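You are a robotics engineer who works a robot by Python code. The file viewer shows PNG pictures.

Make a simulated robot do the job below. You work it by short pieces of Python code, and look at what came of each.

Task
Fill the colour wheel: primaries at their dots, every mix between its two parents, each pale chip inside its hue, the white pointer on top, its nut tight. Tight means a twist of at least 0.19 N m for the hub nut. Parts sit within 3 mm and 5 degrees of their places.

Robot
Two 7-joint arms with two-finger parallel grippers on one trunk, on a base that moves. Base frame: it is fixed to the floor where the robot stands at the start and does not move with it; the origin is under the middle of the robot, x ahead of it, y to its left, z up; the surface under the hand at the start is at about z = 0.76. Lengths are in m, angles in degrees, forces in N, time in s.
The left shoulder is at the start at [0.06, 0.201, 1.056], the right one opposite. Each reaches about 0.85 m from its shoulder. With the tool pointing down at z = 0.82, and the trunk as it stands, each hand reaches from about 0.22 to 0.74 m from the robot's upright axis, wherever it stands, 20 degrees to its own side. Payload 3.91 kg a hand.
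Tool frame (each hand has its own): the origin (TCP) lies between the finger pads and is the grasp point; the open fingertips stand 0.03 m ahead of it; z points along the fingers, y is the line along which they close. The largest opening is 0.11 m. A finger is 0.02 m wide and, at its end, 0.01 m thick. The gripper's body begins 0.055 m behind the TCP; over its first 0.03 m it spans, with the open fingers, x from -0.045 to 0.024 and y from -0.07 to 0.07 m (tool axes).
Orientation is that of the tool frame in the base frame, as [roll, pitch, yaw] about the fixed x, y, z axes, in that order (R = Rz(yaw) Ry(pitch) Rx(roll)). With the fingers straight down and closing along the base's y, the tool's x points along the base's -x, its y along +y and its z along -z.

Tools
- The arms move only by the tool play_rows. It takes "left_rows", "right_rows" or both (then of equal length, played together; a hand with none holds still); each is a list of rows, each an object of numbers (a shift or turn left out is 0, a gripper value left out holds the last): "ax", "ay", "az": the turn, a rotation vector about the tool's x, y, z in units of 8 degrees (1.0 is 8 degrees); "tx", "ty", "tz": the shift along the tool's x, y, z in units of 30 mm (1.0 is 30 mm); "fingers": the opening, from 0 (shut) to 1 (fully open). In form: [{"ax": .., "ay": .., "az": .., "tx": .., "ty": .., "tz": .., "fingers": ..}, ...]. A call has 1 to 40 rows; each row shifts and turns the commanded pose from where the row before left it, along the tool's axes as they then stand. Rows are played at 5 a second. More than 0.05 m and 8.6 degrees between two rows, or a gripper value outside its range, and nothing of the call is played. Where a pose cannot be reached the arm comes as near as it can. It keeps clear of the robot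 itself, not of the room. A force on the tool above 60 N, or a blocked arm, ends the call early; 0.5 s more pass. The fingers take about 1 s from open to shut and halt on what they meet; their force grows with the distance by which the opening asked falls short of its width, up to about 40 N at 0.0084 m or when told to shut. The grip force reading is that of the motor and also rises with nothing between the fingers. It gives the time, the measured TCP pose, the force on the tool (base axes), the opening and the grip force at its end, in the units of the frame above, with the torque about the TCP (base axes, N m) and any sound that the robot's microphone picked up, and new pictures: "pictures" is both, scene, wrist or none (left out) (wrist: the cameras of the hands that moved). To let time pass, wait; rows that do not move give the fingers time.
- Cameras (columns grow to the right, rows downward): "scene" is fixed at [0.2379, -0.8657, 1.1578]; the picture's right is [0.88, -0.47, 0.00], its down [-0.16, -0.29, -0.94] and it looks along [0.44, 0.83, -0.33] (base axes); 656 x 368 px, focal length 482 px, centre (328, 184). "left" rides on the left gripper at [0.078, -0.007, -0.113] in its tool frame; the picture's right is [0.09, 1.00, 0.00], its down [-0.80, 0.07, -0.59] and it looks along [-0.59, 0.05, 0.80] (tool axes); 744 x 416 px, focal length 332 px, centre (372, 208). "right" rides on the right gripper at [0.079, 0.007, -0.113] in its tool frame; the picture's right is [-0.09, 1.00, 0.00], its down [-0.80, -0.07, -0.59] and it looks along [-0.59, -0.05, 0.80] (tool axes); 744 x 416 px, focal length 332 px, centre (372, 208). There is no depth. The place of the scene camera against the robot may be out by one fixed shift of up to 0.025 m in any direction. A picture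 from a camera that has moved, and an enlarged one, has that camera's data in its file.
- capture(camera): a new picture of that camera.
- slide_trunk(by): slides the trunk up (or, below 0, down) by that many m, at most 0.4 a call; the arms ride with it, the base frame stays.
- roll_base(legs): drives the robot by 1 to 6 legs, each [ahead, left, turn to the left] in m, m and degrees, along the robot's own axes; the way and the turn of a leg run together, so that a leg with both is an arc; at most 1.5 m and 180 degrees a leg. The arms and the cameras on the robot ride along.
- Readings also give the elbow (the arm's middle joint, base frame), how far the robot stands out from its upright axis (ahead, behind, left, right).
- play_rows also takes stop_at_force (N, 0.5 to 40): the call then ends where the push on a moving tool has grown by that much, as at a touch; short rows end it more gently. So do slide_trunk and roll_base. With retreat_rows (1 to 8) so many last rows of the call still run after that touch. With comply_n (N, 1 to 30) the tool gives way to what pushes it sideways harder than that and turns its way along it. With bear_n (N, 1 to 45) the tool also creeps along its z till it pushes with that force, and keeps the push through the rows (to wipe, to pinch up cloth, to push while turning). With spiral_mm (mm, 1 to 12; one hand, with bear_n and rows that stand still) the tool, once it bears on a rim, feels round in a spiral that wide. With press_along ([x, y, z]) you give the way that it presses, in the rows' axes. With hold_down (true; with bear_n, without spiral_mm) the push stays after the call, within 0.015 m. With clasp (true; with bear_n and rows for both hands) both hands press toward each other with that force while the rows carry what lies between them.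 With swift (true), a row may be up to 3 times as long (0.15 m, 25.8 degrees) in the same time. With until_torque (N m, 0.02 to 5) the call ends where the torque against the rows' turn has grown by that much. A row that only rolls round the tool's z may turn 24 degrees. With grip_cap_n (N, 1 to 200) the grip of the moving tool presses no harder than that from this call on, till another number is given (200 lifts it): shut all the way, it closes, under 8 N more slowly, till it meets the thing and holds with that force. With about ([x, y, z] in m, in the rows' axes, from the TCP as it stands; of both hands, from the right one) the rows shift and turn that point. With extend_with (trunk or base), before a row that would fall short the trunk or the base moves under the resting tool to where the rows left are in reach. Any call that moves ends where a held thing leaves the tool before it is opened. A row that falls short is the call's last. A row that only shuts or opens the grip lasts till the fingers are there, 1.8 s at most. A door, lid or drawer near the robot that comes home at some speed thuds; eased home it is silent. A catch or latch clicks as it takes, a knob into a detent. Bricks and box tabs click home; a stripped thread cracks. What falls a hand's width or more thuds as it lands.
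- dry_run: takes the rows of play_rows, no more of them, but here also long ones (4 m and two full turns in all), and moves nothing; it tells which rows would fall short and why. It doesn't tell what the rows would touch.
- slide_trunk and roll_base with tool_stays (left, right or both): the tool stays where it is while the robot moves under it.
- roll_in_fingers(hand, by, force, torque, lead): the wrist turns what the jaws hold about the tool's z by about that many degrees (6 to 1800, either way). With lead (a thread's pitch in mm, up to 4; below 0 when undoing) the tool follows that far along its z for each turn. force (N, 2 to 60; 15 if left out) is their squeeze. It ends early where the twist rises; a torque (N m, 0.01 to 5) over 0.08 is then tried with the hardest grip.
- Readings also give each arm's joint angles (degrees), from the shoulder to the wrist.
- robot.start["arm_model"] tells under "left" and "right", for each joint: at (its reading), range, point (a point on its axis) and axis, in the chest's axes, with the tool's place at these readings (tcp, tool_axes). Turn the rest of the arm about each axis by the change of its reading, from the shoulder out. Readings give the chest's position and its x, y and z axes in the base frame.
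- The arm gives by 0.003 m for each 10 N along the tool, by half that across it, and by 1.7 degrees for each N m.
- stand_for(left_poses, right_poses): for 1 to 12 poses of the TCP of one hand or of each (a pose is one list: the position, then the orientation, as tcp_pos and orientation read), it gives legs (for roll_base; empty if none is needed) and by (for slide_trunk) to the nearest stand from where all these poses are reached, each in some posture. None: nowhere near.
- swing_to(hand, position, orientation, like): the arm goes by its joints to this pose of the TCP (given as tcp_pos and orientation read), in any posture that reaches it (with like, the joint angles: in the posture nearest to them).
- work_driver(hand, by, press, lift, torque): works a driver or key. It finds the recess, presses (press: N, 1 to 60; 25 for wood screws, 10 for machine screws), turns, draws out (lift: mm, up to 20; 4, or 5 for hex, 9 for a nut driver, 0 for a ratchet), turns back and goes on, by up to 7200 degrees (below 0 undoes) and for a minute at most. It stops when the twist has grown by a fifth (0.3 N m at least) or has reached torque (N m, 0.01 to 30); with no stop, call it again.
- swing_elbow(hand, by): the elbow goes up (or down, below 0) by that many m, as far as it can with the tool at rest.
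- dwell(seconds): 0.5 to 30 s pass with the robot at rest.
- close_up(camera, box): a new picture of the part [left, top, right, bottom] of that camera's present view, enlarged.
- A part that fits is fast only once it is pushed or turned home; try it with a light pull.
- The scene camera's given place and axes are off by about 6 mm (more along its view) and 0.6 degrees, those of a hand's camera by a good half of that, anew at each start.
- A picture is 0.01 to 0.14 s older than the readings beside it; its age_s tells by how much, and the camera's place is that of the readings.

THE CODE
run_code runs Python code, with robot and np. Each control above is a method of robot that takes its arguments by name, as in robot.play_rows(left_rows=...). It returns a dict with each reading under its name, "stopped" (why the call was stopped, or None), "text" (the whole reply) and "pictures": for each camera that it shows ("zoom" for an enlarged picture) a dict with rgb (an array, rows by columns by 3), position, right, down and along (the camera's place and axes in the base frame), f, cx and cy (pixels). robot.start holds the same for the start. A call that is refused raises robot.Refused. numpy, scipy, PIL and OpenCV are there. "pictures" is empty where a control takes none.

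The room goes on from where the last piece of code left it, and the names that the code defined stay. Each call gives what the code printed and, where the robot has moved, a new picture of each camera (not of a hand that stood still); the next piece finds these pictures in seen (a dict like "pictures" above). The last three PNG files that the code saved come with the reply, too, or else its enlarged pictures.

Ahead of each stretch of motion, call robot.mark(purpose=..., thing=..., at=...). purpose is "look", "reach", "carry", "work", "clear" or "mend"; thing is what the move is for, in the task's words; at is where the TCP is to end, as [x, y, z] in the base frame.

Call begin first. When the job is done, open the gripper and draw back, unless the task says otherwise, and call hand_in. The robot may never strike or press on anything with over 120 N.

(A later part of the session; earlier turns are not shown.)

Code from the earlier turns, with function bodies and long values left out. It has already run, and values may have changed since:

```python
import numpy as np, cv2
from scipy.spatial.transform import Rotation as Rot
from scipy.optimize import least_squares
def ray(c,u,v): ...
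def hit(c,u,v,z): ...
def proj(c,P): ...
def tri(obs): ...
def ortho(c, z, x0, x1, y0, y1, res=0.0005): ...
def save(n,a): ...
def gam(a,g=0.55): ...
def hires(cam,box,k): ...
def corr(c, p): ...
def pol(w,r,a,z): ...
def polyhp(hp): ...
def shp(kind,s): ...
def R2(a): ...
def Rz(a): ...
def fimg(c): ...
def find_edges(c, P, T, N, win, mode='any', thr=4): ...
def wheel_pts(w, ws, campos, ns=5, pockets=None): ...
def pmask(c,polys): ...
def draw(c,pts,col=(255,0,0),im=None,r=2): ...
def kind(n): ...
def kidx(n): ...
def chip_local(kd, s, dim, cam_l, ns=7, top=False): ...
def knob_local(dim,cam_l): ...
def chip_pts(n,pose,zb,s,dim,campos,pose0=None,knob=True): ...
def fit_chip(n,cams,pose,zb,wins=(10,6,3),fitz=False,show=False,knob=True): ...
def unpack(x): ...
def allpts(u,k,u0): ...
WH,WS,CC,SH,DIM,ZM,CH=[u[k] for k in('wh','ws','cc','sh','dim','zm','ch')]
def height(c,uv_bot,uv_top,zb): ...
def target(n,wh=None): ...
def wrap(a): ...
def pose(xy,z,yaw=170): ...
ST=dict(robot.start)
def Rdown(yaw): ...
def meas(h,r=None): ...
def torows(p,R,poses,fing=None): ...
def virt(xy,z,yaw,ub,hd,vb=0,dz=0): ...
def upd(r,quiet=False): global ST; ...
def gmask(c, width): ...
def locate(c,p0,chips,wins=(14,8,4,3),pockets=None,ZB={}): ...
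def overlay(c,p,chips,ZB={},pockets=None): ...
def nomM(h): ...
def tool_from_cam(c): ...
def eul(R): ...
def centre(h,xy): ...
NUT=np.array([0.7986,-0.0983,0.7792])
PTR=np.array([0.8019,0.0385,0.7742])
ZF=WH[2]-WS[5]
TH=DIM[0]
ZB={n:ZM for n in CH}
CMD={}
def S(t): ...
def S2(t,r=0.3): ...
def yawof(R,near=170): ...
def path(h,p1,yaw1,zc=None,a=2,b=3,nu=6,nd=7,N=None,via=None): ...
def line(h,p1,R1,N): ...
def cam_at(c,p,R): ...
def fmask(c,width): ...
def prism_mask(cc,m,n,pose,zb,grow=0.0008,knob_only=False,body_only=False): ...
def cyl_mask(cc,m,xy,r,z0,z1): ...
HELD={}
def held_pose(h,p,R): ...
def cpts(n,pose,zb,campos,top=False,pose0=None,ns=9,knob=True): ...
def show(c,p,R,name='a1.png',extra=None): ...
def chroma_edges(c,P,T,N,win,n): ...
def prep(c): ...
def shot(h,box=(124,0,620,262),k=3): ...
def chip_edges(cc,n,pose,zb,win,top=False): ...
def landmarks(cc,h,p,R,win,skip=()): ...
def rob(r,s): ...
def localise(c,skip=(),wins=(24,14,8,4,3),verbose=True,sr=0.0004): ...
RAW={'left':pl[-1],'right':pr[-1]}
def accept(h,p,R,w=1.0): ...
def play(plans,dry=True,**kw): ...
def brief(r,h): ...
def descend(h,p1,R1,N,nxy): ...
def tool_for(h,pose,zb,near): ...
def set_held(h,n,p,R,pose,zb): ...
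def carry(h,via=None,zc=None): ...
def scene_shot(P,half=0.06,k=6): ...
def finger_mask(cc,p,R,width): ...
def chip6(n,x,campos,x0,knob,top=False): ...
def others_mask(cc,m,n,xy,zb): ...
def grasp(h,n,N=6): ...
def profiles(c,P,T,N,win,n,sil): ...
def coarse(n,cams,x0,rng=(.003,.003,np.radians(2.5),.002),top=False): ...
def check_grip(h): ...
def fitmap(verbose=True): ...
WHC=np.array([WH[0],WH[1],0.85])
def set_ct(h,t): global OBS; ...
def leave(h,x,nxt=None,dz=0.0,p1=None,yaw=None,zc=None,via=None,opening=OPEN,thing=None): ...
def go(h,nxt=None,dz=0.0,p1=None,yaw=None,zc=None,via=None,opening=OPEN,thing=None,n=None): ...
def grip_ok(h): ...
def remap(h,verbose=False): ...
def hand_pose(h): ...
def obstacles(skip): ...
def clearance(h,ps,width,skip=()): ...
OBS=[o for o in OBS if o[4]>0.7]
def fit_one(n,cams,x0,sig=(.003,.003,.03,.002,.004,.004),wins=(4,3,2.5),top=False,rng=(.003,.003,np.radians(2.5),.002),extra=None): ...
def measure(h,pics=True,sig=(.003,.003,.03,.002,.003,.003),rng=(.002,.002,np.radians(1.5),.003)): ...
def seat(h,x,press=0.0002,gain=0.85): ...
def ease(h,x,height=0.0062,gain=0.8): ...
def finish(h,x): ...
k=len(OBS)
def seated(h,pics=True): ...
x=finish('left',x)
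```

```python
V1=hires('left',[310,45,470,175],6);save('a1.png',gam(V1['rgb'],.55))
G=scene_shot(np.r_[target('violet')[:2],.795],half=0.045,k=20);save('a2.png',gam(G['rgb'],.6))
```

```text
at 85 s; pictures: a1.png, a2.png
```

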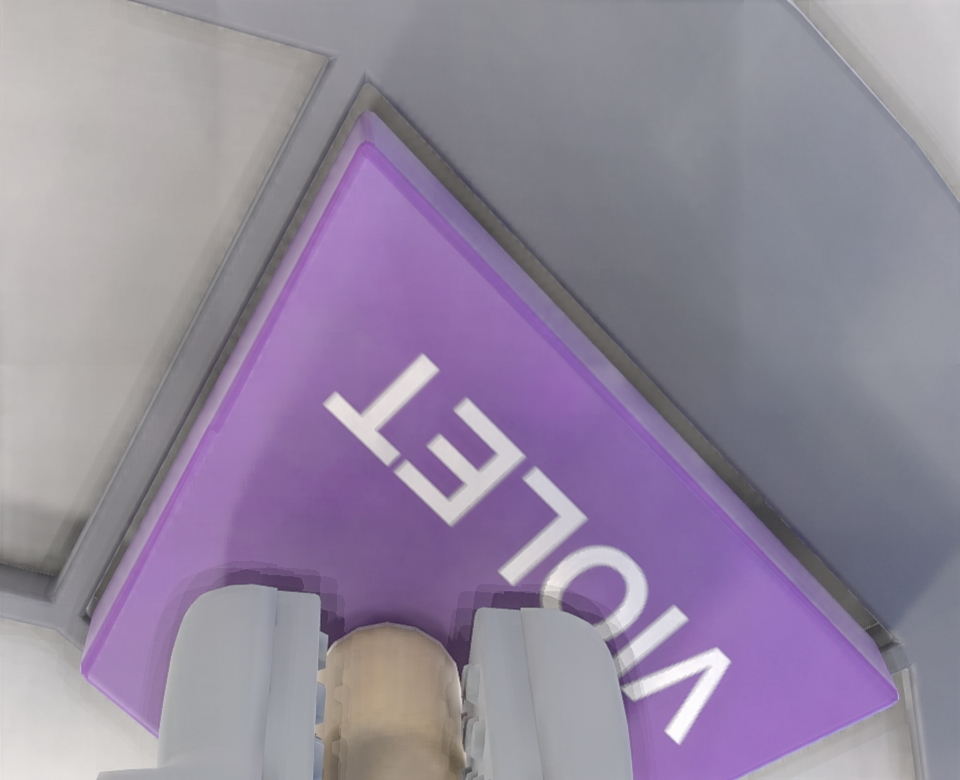

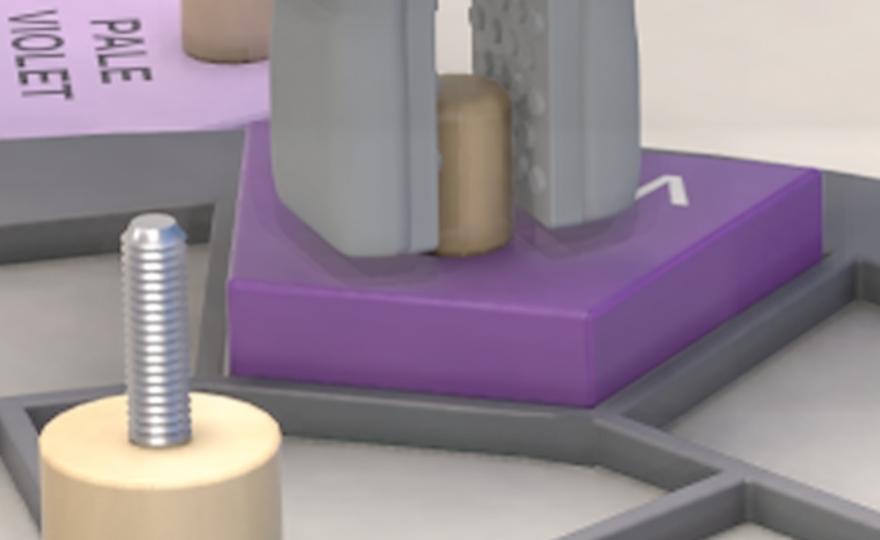

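```python
h='left';c=shot(h);p,R=localise(c,sr=0.002);CMD[h]=(p,R);q,zb=held_pose(h,p,R);T=target('violet')
u=np.array([np.cos(T[2]),np.sin(T[2])]);d=T[:2]+u*0.00015-q[:2];print(d*1e3)
ps=[(p+[d[0]*.8,d[1]*.8,0.0004],R),(p+[d[0],d[1],0.0002],R),(p+[d[0],d[1],-0.002],R),(p+[d[0],d[1],ZF-zb-0.0002],R)]
robot.mark(purpose='mend',thing='violet chip',at=[float(v) for v in ps[-1][0]])
r=play({h:(ps,None)},stop_at_force=7);x,hh=seated(h)
V1=hires('left',[310,45,470,175],6);save('a1.png',gam(V1['rgb'],.55))
```

```text
seen-cmd mm [ 0.49 -0.97 -0.7 ] deg [-0.01  0.14 -0.08] med 0.27 inl 133 / 157  seen-read [ 0.9 -0.4 -2.5]
[0.45840416 0.28388416]
t 86.0 left read [0.6433, -0.0411, 0.8324] [-179.9, -0.2, 87.4] cmd [ 0.6434 -0.0424  0.8286] 87.4 F [0.0, 0.9, 2.2] w 0.0108 g 19.5 stop None q [-16.6, 53.9, 3.5, 96.2, -33.8, 42.0, -37.1]
 seen-cmd mm [-0.35 -0.2   0.65] deg [ 0.02  0.02 -0.  ] med 0.21 inl 133 / 156  seen-read [-0.3 -1.5 -3.1]
 seated: by hand pose [-0.26 -0.08] 0.45 | by fit [-0.28 -0.13] yaw 0.04 height 0.5 tilt [-0.02  0.1 ] [(0.18, 10, 10), (0.08, 10, 11)]
at 86 s; pictures: scene, left, s_violet.png, a1.png
```

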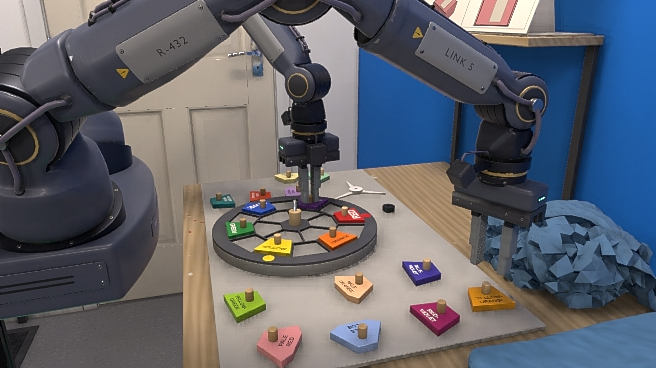

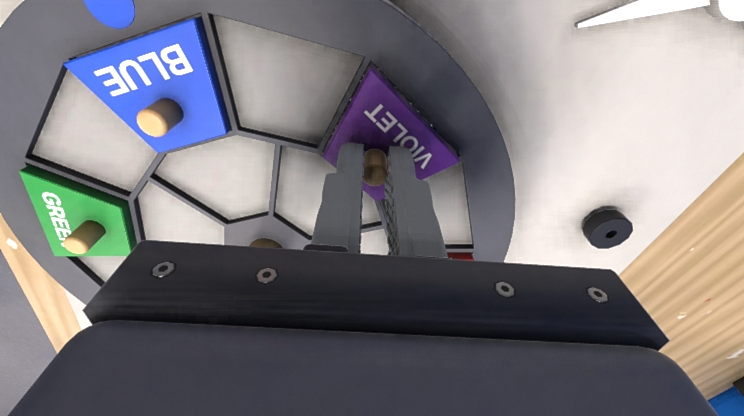

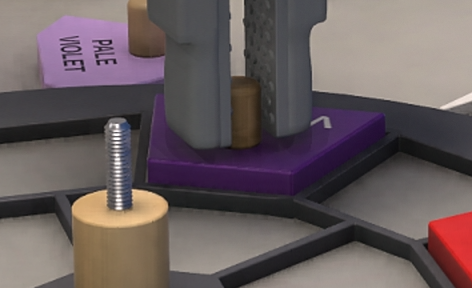

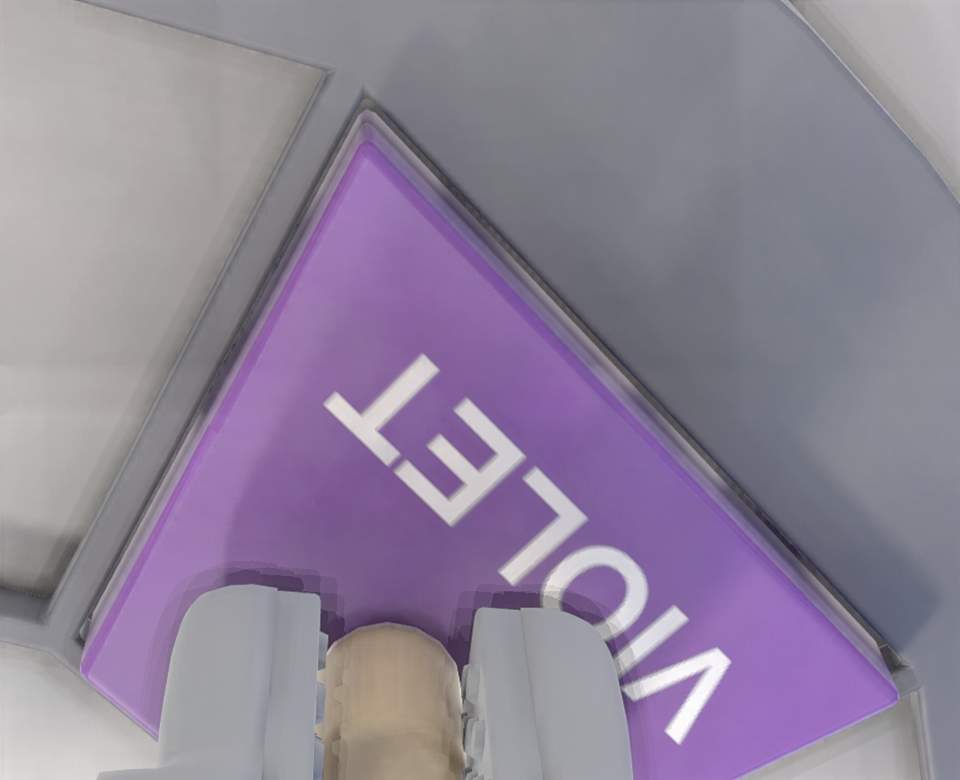

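```python
RK={'o':0.09615,'p':0.04335}
def reanchor(h):
    z=fitmap(False);i=0 if h=='left' else 1;p,R=CMD[h];rR=Rdown(yawof(RAW[h][1]))
    RAW[h]=(WHC+Rz(-z[1])@(p-WHC-z[2+3*i:5+3*i]-rR@[z[8+2*i],z[9+2*i],0])/z[0],rR)
reanchor('left');remap('left');r=leave('left',x,'red-orange');grip_ok('left')
r=carry('left');x,_,_=measure('left')
```

```text
remap [0. 0. 0.]
 opened 0.0227 [0.5, -0.4, 0.3] None
rows 11 gap (0.003, 'red-orange', 10)
t 91.0 left read [0.5951, 0.0994, 0.8134] [-179.8, 0.0, 69.8] cmd [0.5946 0.0991 0.8091] 70.0 F [0.4, 0.4, -0.8] w 0.0108 g 17.0 stop None q [-1.6, 42.6, 0.2, 117.2, -45.9, 28.6, -57.2]
 grip: in hand [-0.21 -0.13 43.75] yaw 0.15 [(0.11, 31, 31)]
rows 33 gap (0.0042, 'red', 32)
t 98.1 left read [0.648, -0.1763, 0.8399] [179.9, 0.1, -133.8] cmd [ 0.6494 -0.1769  0.8385] 226.6 F [-0.2, -0.1, -0.4] w 0.0108 g 17.4 stop None q [-44.6, 68.8, -21.9, 74.6, 4.9, 49.8, 85.8]
 seen-cmd mm [-0.79 -0.41 -0.95] deg [ 0.12 -0.1  -0.38] med 0.23 inl 164 / 174  seen-read [ 0.6 -1.  -2.4]
 chip vs expected mm [-0.11 -0.04  0.19] yaw -0.01 tilt [0.12 0.17] [(0.51, 29, 32), (0.48, 20, 22)]
 chip vs pocket mm [-0.82 -0.36] yaw -0.39 height over floor 8.24  in hand [-0.11, -0.08, 43.56]
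at 98 s; pictures: scene, left, a3.png, a1.png, a2.png
```

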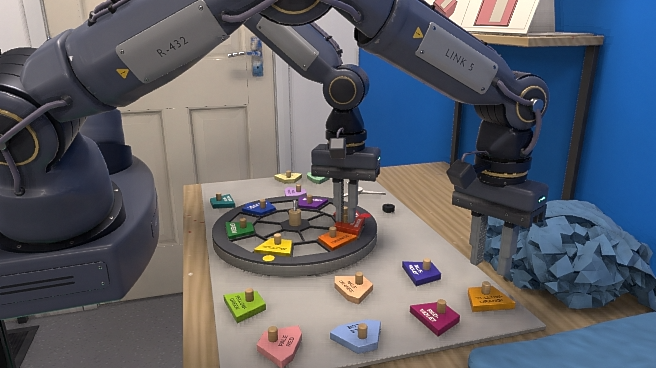

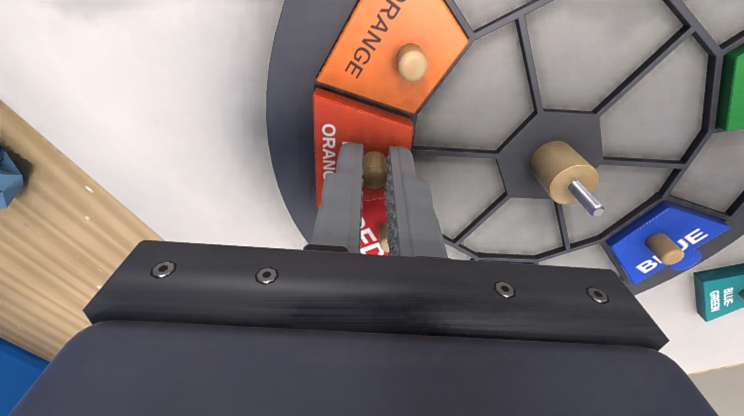

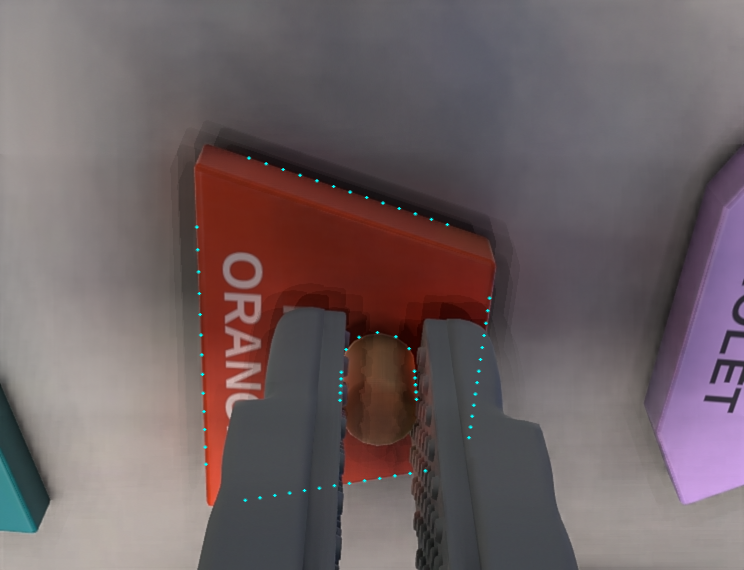

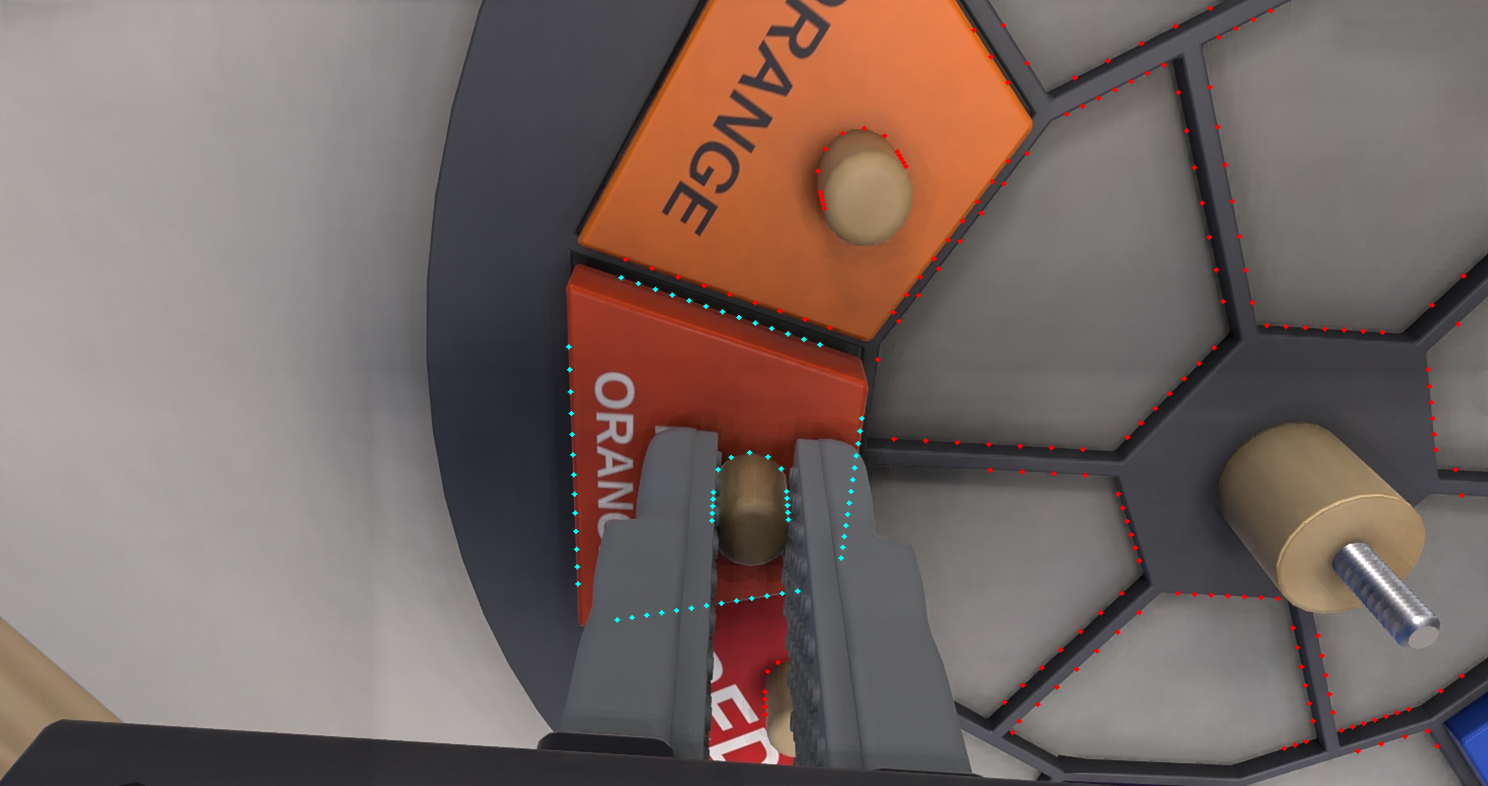

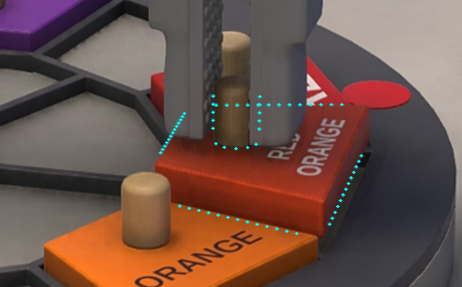

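```python
def finish(h,x):
    n=HELD[h][0];T=target(n)
    if np.linalg.norm(x[:2]-T[:2])>0.0013 or abs(wrap(np.degrees(x[2]-T[2])))>1.5:
        ease(h,x);k=len(OBS);x,qual,q=measure(h,sig=(.0005,.0005,.01,.0005,.003,.003),rng=(.0006,.0006,np.radians(.5),.001));del OBS[k:]
        assert np.linalg.norm(x[:2]-T[:2])<0.0016
    r=seat(h,x,press=0.0,gain=1.0);x,hh=seated(h)
    assert r['stopped'] is None and hh<0.0015,(r['stopped'],hh)
    return x
x=finish('left',x)
remap('left');r=leave('left',x,'blue-green');grip_ok('left')
r=carry('left');x,_,_=measure('left')
```

```text
t 99.6 left read [0.6504, -0.1763, 0.8368] [-180.0, 0.2, -133.4] cmd [ 0.651  -0.1773  0.8344] 226.6 F [-0.3, -0.4, 0.5] w 0.0108 g 17.4 stop stopped in row 4 (left hand): the force on the tool changed by as much as was asked; the commanded pose now lies on the row's line, as far along as the tool got q [-44.3, 69.4, -21.9, 74.1, 5.0, 49.7, 86.0]
   >> stopped in row 4 (left hand): the force on the tool changed by as much as was asked; the commanded pose now lies on the row's line, as far along as the tool got
 seen-cmd mm [-0.52 -0.2  -0.83] deg [ 0.07 -0.02  0.03] med 0.3 inl 162 / 168  seen-read [ 0.1 -1.2 -3.2]
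 seated: by hand pose [ 1.18 -0.5 ] 4.31 | by fit [ 1.54 -0.53] yaw 0.05 height 4.6 tilt [ 0.04 -0.19] [(0.36, 16, 18), (0.41, 8, 8)]
Traceback (most recent call last):
  File "code46", line 10, in <module>
    x=finish('left',x)
  File "code46", line 8, in finish
    assert r['stopped'] is None and hh<0.0015,(r['stopped'],hh)
           ^^^^^^^^^^^^^^^^^^^^^^^^^^^^^^^^^^
AssertionError: ("stopped in row 4 (left hand): the force on the tool changed by as much as was asked; the commanded pose now lies on the row's line, as far along as the tool got", np.float64(0.004602097252679016))
at 100 s; pictures: scene, left, s_red-orange.png
```

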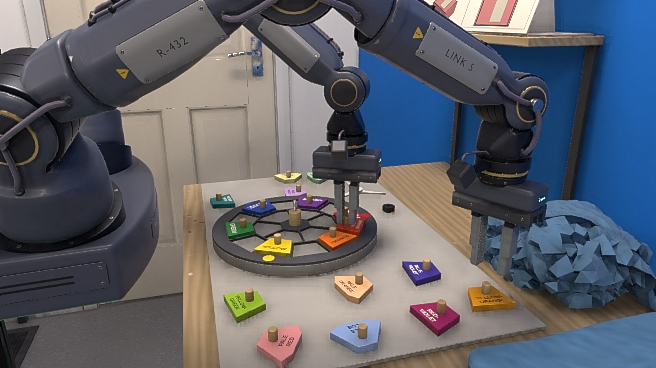

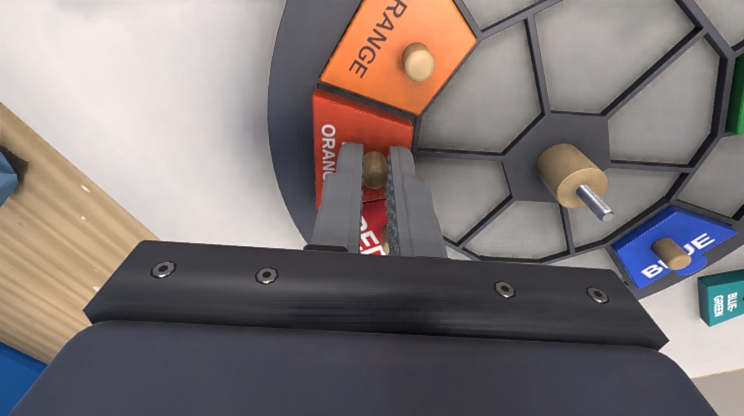

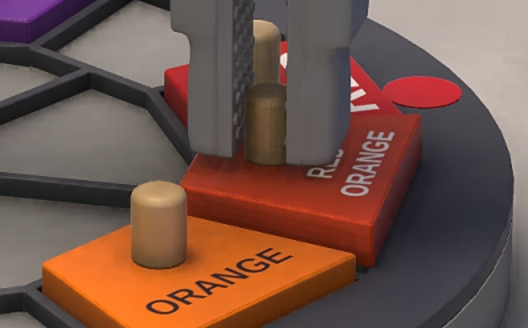

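```python
def remeasure(h):
    k=len(OBS);x,qual,q=measure(h,sig=(.0003,.0003,.005,.0003,.003,.003),rng=(.0004,.0004,np.radians(.3),.0006));del OBS[k:];return x
def nudge(h,x,height=0.0052,gain=0.85):
    n=HELD[h][0];T=target(n);p,R=CMD[h];o=np.array([x[0],x[1],x[3]]);da=np.radians(wrap(np.degrees(T[2]-x[2])))
    p1=np.r_[x[:2]+gain*(T[:2]-x[:2]),ZF+height]+Rz(da)@(p-o)
    if p1[2]<p[2]-0.0005: ps=[(np.r_[p1[:2],p[2]+.3*(p1-p)[2]],Rz(da)@R),(p1,Rz(da)@R)]
    else: ps=[(np.r_[(p+.5*(p1-p))[:2],p1[2]+.0005],Rz(da)@R),(np.r_[p1[:2],p1[2]+.0005],Rz(da)@R),(p1,Rz(da)@R)]
    return play({h:(ps,None)})
h='left';x=remeasure(h)
robot.mark(purpose='mend',thing='red-orange chip',at=[float(v) for v in CMD[h][0]+[-.001,.0005,-.004]])
r=nudge(h,x);x=remeasure(h)
```

```text
seen-cmd mm [-0.53 -0.19 -0.84] deg [ 0.07 -0.03  0.03] med 0.3 inl 161 / 166  seen-read [ 0.1 -1.2 -3.2]
 chip vs expected mm [ 0.04 -0.01  0.4 ] yaw 0.19 tilt [0.14 0.07] [(0.33, 26, 32), (0.9, 15, 20)]
 chip vs pocket mm [ 1.22 -0.5 ] yaw 0.22 height over floor 4.7  in hand [-0.13, -0.11, 43.16]
t 101.3 left read [0.6467, -0.176, 0.8365] [179.9, 0.2, -133.4] cmd [ 0.6494 -0.177   0.8341] 226.4 F [1.1, -0.2, -0.1] w 0.0108 g 17.7 stop None q [-44.6, 69.0, -21.9, 74.8, 5.0, 49.4, 86.1]
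 seen-cmd mm [-1.78  0.83  0.38] deg [0.06 0.04 0.25] med 0.26 inl 154 / 162  seen-read [ 0.9 -0.2 -2.1]
 chip vs expected mm [-0.14 -0.1   0.27] yaw -0.02 tilt [0.12 0.04] [(0.28, 22, 32), (0.48, 18, 21)]
 chip vs pocket mm [-1.77  0.69] yaw 0.24 height over floor 5.85  in hand [0.04, -0.08, 42.89]
at 101 s; pictures: scene, a1.png, a2.png
```

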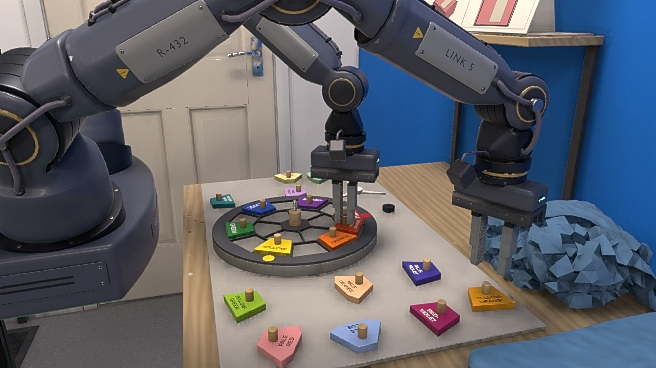

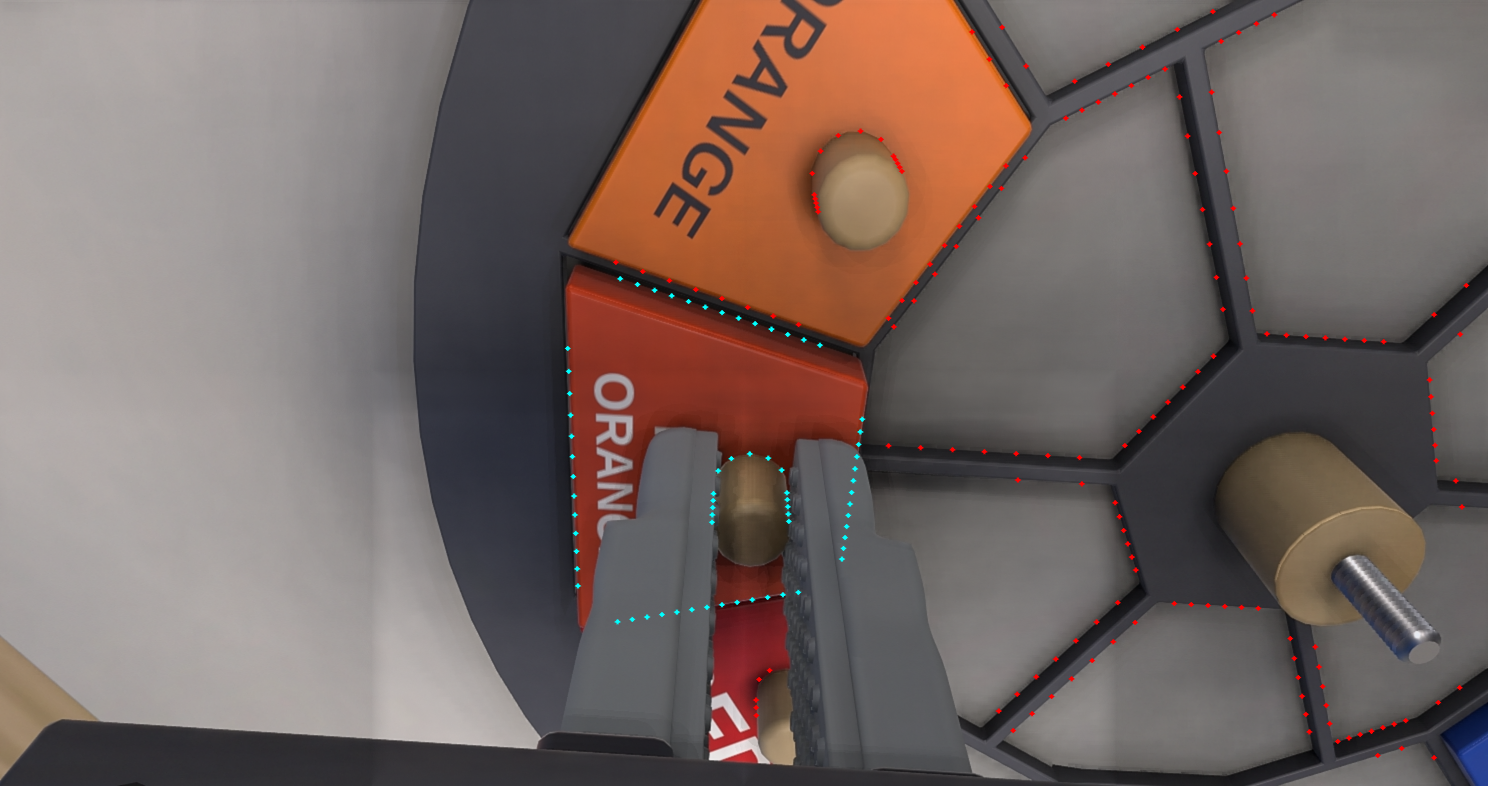

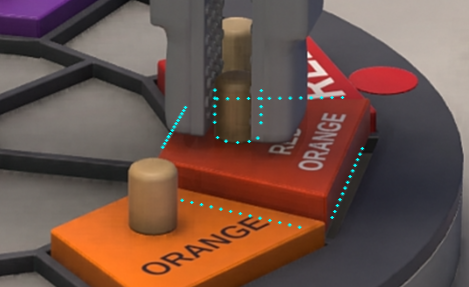

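```python
r=upd(robot.dwell(seconds=1.0),True);brief(r,h);print(r['robot x, y, heading'],r['chest position']);x=remeasure(h)
```

```text
t 102.3 left read [0.6469, -0.176, 0.8364] [179.9, 0.2, -133.4] cmd [ 0.6476 -0.1762  0.8344] 226.7 F [0.0, 0.1, -0.6] w 0.0108 g 17.4 stop None q [-44.6, 69.0, -21.9, 74.8, 5.0, 49.5, 86.1]
[0.1768, -0.0136, -9.0] [0.1779, -0.0156, 1.057]
 seen-cmd mm [ 0.21  0.03 -0.15] deg [0.02 0.03 0.02] med 0.27 inl 156 / 164  seen-read [ 1.  -0.2 -2.1]
 chip vs expected mm [-0.01 -0.06  0.12] yaw 0.01 tilt [0.16 0.08] [(0.25, 27, 32), (1.28, 9, 21)]
 chip vs pocket mm [-1.59  0.67] yaw 0.27 height over floor 5.83  in hand [0.09, -0.12, 42.77]
at 102 s; pictures: scene, a1.png, a2.png
```

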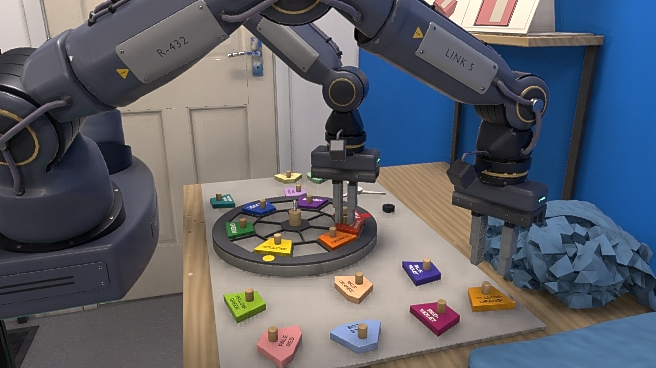

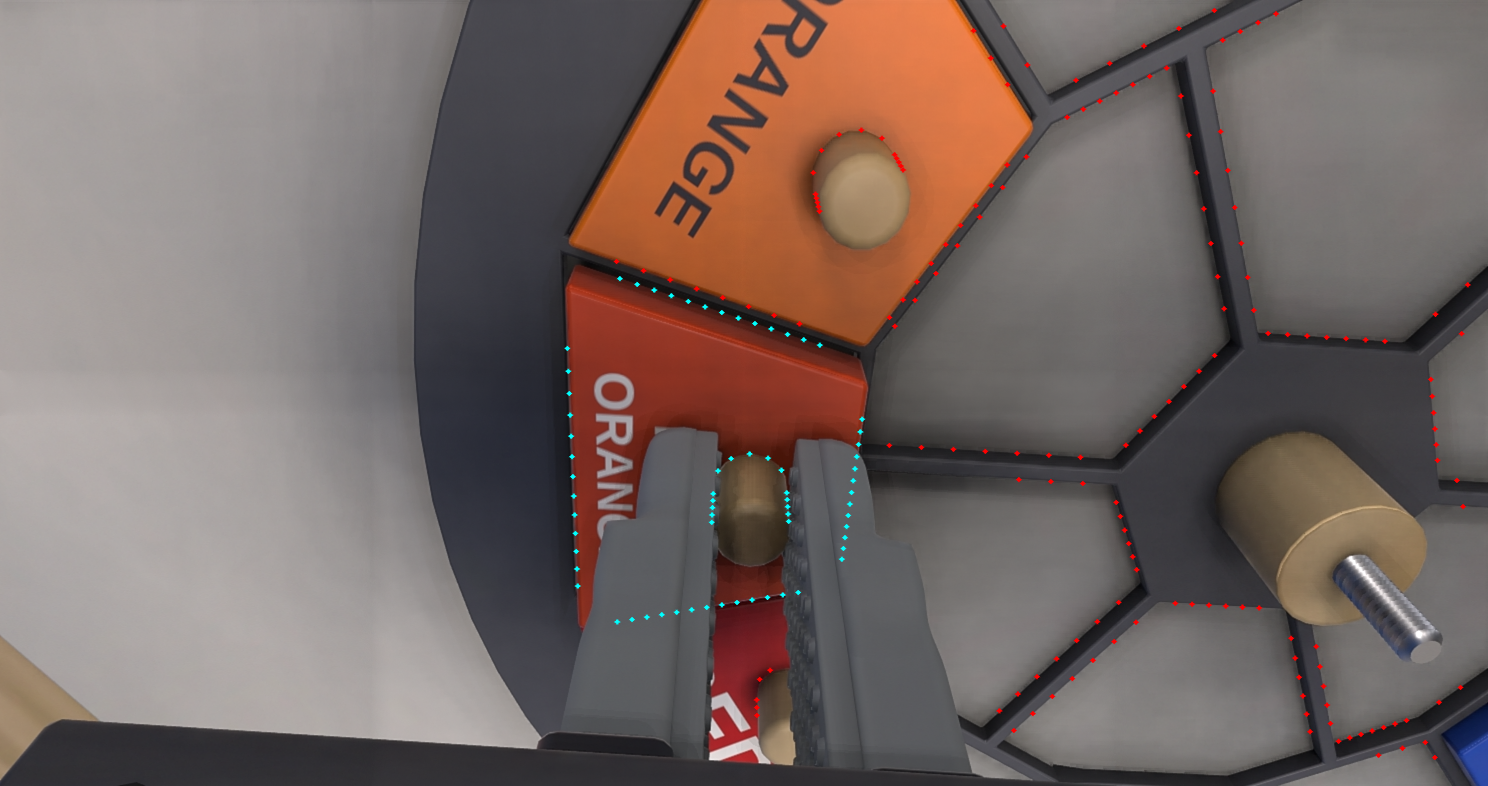

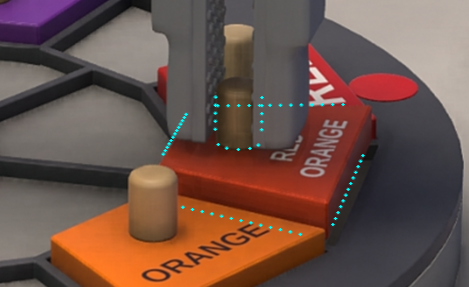

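```python
HELD[h]=('red-orange',np.array([-0.11,-0.08,43.56])*1e-3,HELD[h][2]-np.radians(0.18))
def remeasure(h):
    c=shot(h);p,R=localise(c,sr=0.002);CMD[h]=(p,R);q,zb=held_pose(h,p,R);T=target(HELD[h][0])
    print(' chip vs pocket mm',((q[:2]-T[:2])*1e3).round(2),'yaw',wrap(np.degrees(q[2]-T[2])).round(2),'height over floor',round((zb-ZF)*1e3,2))
    return np.r_[q,zb,0,0]
def nudge(h,x,height=0.0055,gain=0.7):
    n=HELD[h][0];T=target(n);p,R=CMD[h];o=np.array([x[0],x[1],x[3]]);da=np.radians(wrap(np.degrees(T[2]-x[2])))
    p1=np.r_[x[:2]+gain*(T[:2]-x[:2]),ZF+height]+Rz(da)@(p-o);print(' nudge',((p1-p)*1e3).round(2))
    return play({h:([(p+s*(p1-p),Rz(s*da)@R) for s in(.4,.8,1)],None)})
x=remeasure(h);r=nudge(h,x,height=x[3]-ZF,gain=0.6);x=remeasure(h)
```

```text
seen-cmd mm [ 0.01  0.   -0.02] deg [0.   0.01 0.  ] med 0.26 inl 155 / 164  seen-read [ 1.  -0.2 -2.1]
 chip vs pocket mm [-1.47  0.85] yaw 0.09 height over floor 5.02
 nudge [ 0.88 -0.51  0.  ]
t 103.2 left read [0.6497, -0.175, 0.8369] [179.9, 0.2, -133.4] cmd [ 0.6488 -0.1767  0.8343] 226.6 F [0.1, -0.5, -0.4] w 0.0108 g 17.3 stop None q [-44.4, 69.1, -22.0, 74.5, 5.0, 49.6, 86.0]
 seen-cmd mm [ 0.98  0.61 -0.14] deg [-0.   -0.01  0.08] med 0.31 inl 159 / 174  seen-read [ 0.  -1.1 -2.8]
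 chip vs pocket mm [0.4  0.95] yaw 0.08 height over floor 4.88
at 103 s; pictures: scene, 483_zoom.png, 484_zoom.png, 485_zoom.png
```

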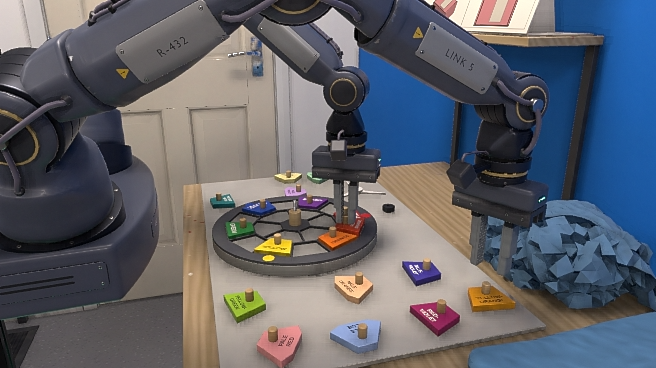

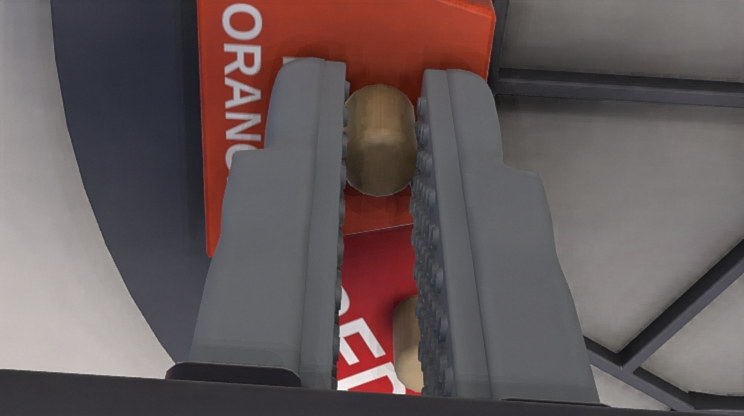

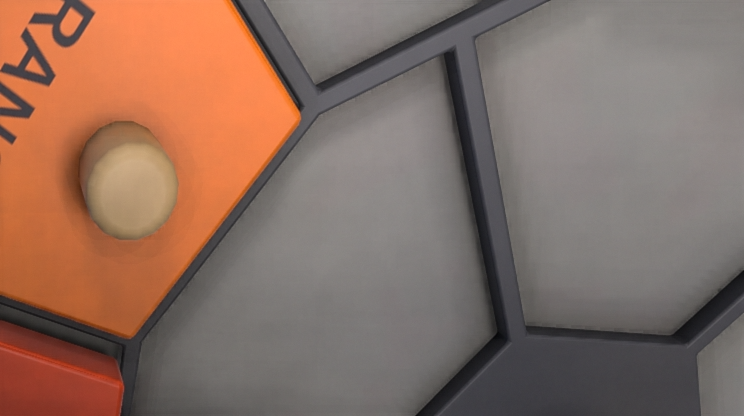

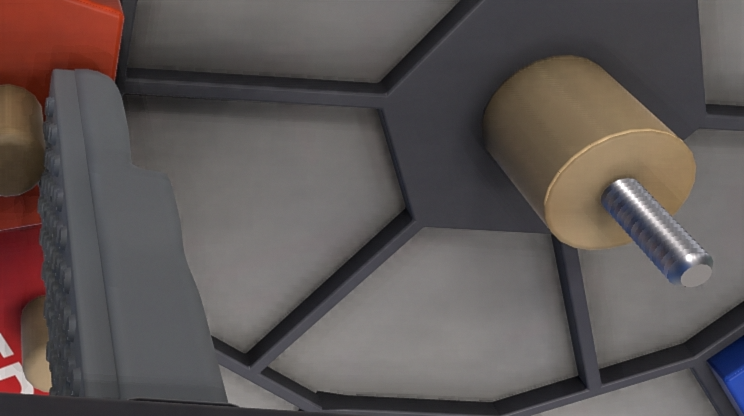

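```python
def feel_in(h,mm=2.5,bear=5):
    n=HELD[h][0];p,R=CMD[h];q,zb=held_pose(h,p,R);T=target(n);before=meas(h)
    robot.mark(purpose='carry',thing=n+' chip',at=[float(v) for v in p+[*(T[:2]-q[:2]),ZF-zb]])
    r=upd(robot.play_rows(**{h+'_rows':[{},{}]},bear_n=bear,spiral_mm=mm),True)
    CMD[h]=(np.r_[p[:2]+T[:2]-q[:2],p[2]+(meas(h)[0]-before[0])[2]],R);brief(r,h);return r
r=feel_in(h);x,hh=seated(h)
```

```text
t 110.3 left read [0.6495, -0.1752, 0.8353] [179.0, -0.1, -134.6] cmd [ 0.6493 -0.177   0.8325] 226.7 F [-0.7, 1.1, 2.3] w 0.0108 g 17.3 stop stopped in row 2 (left hand): it sank and bears again, or is held from two sides; the commanded pose is now the measured one q [-44.0, 69.9, -21.7, 73.4, 4.8, 50.7, 85.1]
   >> the left tool went since the first touch: [0.0003, -0.0003, -0.0023]
   >> stopped in row 2 (left hand): it sank and bears again, or is held from two sides; the commanded pose is now the measured one
 seen-cmd mm [ 0.61  0.45 -0.9 ] deg [ 0.36  0.29 -1.13] med 0.31 inl 144 / 162  seen-read [ 0.4 -1.4 -3.7]
 seated: by hand pose [0.4  0.71] 2.38 | by fit [0.79 0.62] yaw -0.35 height 2.43 tilt [-0.02 -0.01] [(0.16, 10, 12), (0.82, 4, 6)]
at 110 s; pictures: scene, left, s_red-orange.png
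```

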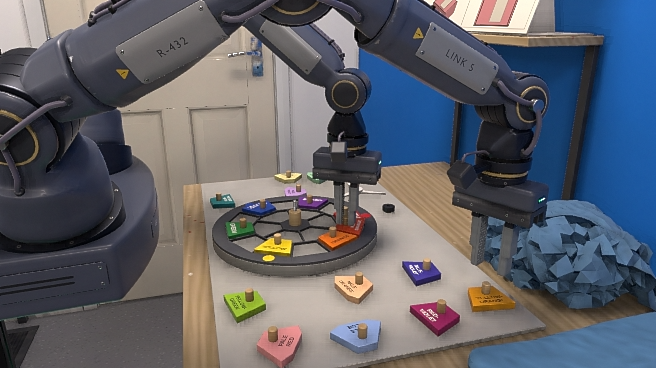

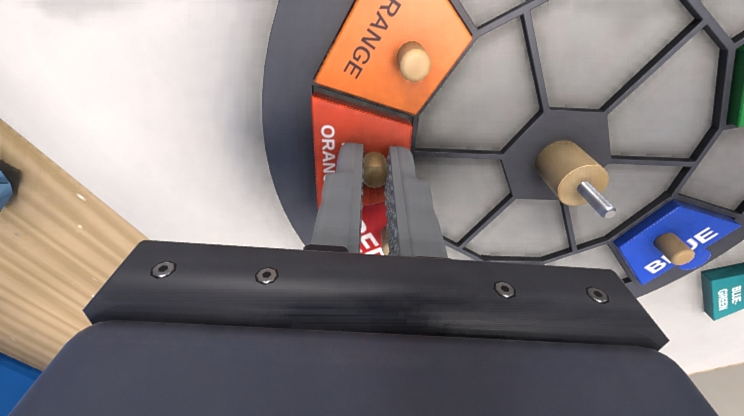

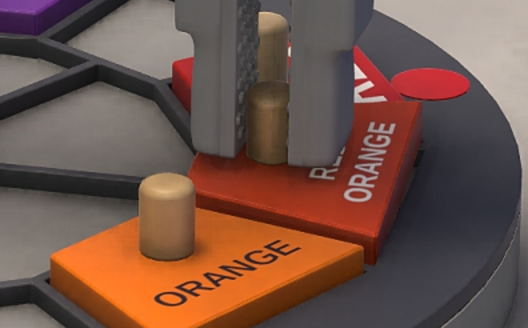

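```python
V1=hires('left',[290,60,450,230],6);save('a1.png',gam(V1['rgb'],.6))
G2=scene_shot(np.r_[target('red-orange')[:2],.795],half=0.05,k=14);save('a2.png',gam(G2['rgb'],.6))
c=shot(h);p,R=localise(c,sr=0.03);print(eul(R));q,zb=held_pose(h,p,R);n='red-orange'
cc=cam_at(c,p,R);cc['mask']=c['gm'].copy()
G=scene_shot(np.r_[q[:2],zb+.008],k=8);G['mask']=finger_mask(G,p,R,ST[h+'_gripper_width']);others_mask(G,G['mask'],n,q[:2],zb+.002)
x0=np.r_[q,zb,0,0];x,qual,pts=fit_one(n,[cc,G],x0,(.001,.001,.02,.001,.05,.05),top=True,rng=(.001,.001,np.radians(1),.001),wins=(7,5,3,2.5))
print((x[:2]-target(n)[:2])*1e3,wrap(np.degrees(x[2]-target(n)[2])),(x[3]-ZF)*1e3,np.degrees(x[4:]),qual)
```

```text
seen-cmd mm [ 0.76  0.45 -1.37] deg [ 0.45  0.52 -1.14] med 0.28 inl 154 / 161  seen-read [ 0.6 -1.4 -4.1]
[ 179.26531174    0.30545422 -134.47831497]
[-0.16884543  0.00575042] -0.7099472848702817 2.876585267170051 [-2.4070129   3.08538203] [(0.12, 13, 13), (0.36, 6, 6)]
at 110 s; pictures: a1.png, a2.png
```

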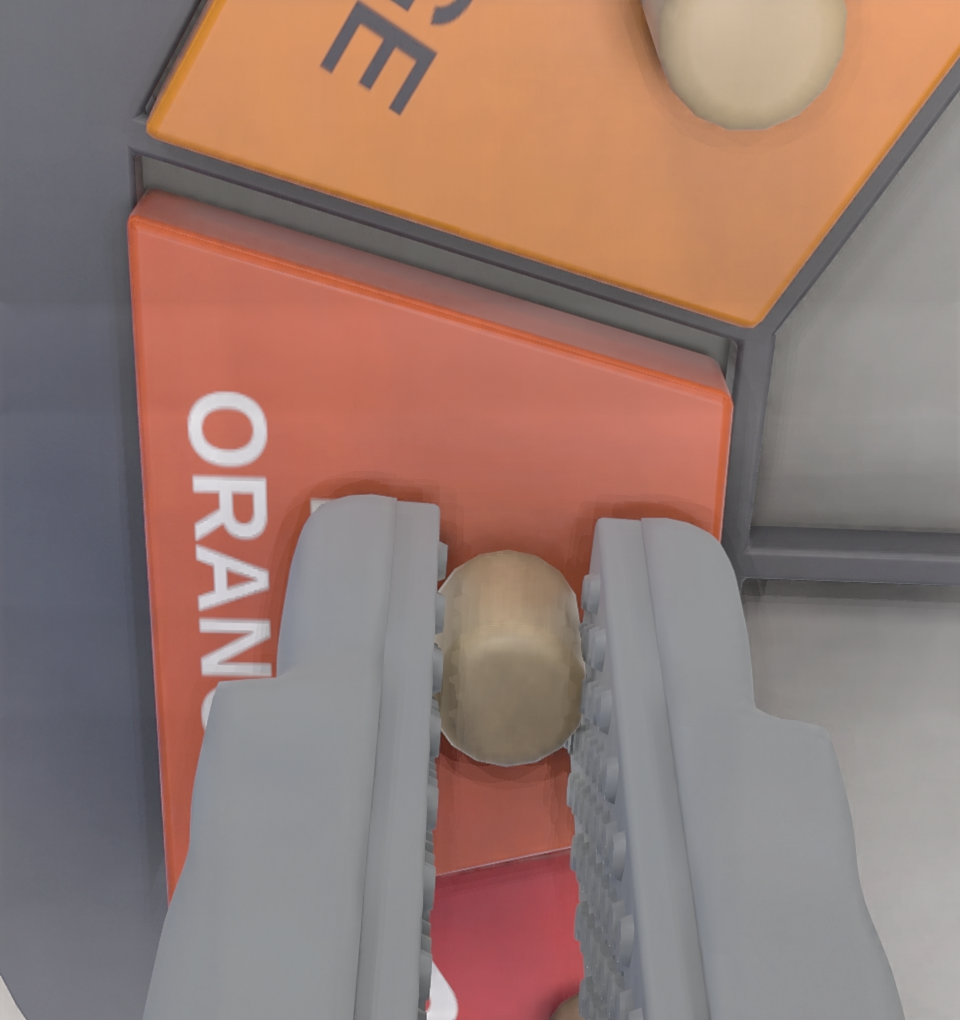

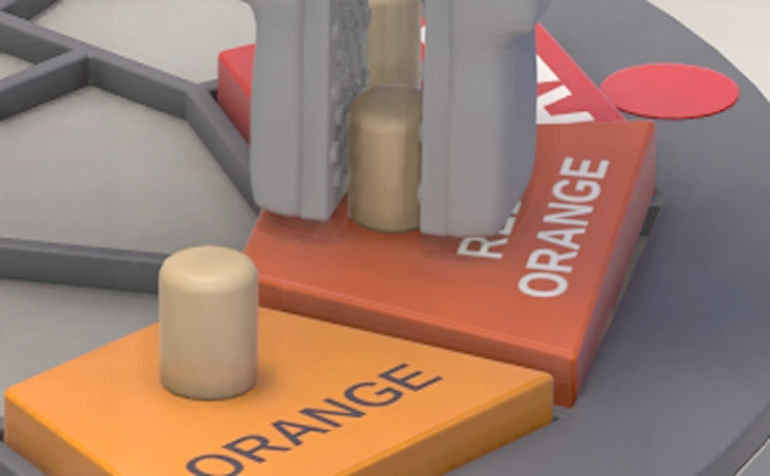

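```python
cv=cam_at(V1,p,R)
for nm,uv,zz in(('pocket corner outer',(137,151),WH[2]),('pocket corner inner',(737,343),WH[2])):
    P=hit(cv,*uv,zz);print(nm,(R2(-target(n)[2])@(P[:2]-WH[:2])*1e3).round(2))
print('model',(shp('o',[WS[0],-WS[2],-WS[1]])*1e3).round(2).tolist())
V=shp('o',SH['o']);print('chip',(V*1e3).round(2).tolist())
obs=[(cv,(129,217),0,TH),(cv,(147,191),0,0),(cv,(733,401),3,TH),(cv,(719,358),3,0),(G2,(655,122),1,TH),(G2,(655,192),1,0),(G2,(577,357),0,TH)]
def P6(x,l):
    return Rot.from_rotvec([x[4],x[5],0]).as_matrix()@Rz(x[2])@np.array(l)+[x[0],x[1],x[3]]
def res(x):
    o=[proj(c_,P6(x,[*(V[i]*.993),z*.97+.00015]))-uv for c_,uv,i,z in obs]
    return np.concatenate(o)/2
s=least_squares(res,x0,x_scale=[1e-3,1e-3,.02,1e-3,.01,.01]);xt=s.x;print((s.fun*2).round(1))
print('offset',((xt[:2]-target(n)[:2])*1e3).round(2),'yaw',wrap(np.degrees(xt[2]-target(n)[2])).round(2),'h',round((xt[3]-ZF)*1e3,2),'tilt',np.degrees(xt[4:]).round(2))
for i in range(4):
    P=P6(xt,[*V[i],0]);print(i,(R2(-target(n)[2])@(P[:2]-WH[:2])*1e3).round(2),round((P[2]-ZF)*1e3,2))
```

```text
pocket corner outer [125.32 -32.61]
pocket corner inner [ 78.28 -19.64]
model [[125.9, -32.22], [125.9, 32.22], [78.28, 19.46], [78.28, -19.46]]
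chip [[28.97, -30.97], [28.97, 30.97], [-16.8, 18.71], [-16.8, -18.71]]
[-0.9  1.   2.1 -3.7 -5.4 -0.4 -4.3  3.2 -3.   0.2 -4.6 -0.7 -6.1 -1.5]
offset [0.95 1.29] yaw 0.8 h 3.54 tilt [ 4.78 -2.92]
0 [125.35 -28.81] 0.07
1 [124.54  32.84] 6.02
2 [78.95 19.96] 5.62
3 [ 79.44 -17.28] 2.03
at 110 s; pictures: none, as the robot has not moved
```

```python
CMD[h]=(p,R);T=target(n);tv=np.array([-np.sin(T[2]),np.cos(T[2]),0]);o=np.array([xt[0],xt[1],xt[3]+0.005])
R1=Rdown(yawof(R)-0.5);dR=R1@R.T;p1=o-0.0019*tv+dR@(p-o);print((p1-p)*1e3)
robot.mark(purpose='mend',thing='red-orange chip',at=[float(v) for v in p1-[0,0,.003]])
r=play({h:(line(h,p1,R1,4),None)})
V1=hires('left',[290,60,450,230],6);save('a1.png',gam(V1['rgb'],.6))
G2=scene_shot(np.r_[target('red-orange')[:2],.795],half=0.05,k=14);save('a2.png',gam(G2['rgb'],.6))
c=shot(h);p,R=localise(c,sr=0.03)
```

```text
[-1.48456343 -0.92653678  0.00765904]
t 111.3 left read [0.6479, -0.1767, 0.8349] [179.7, -0.2, -134.9] cmd [ 0.6486 -0.1775  0.8312] 225.0 F [-0.7, 1.6, -1.0] w 0.0108 g 17.3 stop None q [-44.0, 69.5, -21.4, 74.1, 4.8, 49.7, 84.6]
 seen-cmd mm [ 0.26 -0.22  0.26] deg [0.19 0.09 0.03] med 0.23 inl 139 / 147  seen-read [ 1.  -1.  -3.5]
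at 111 s; pictures: scene, a1.png, a2.png
```

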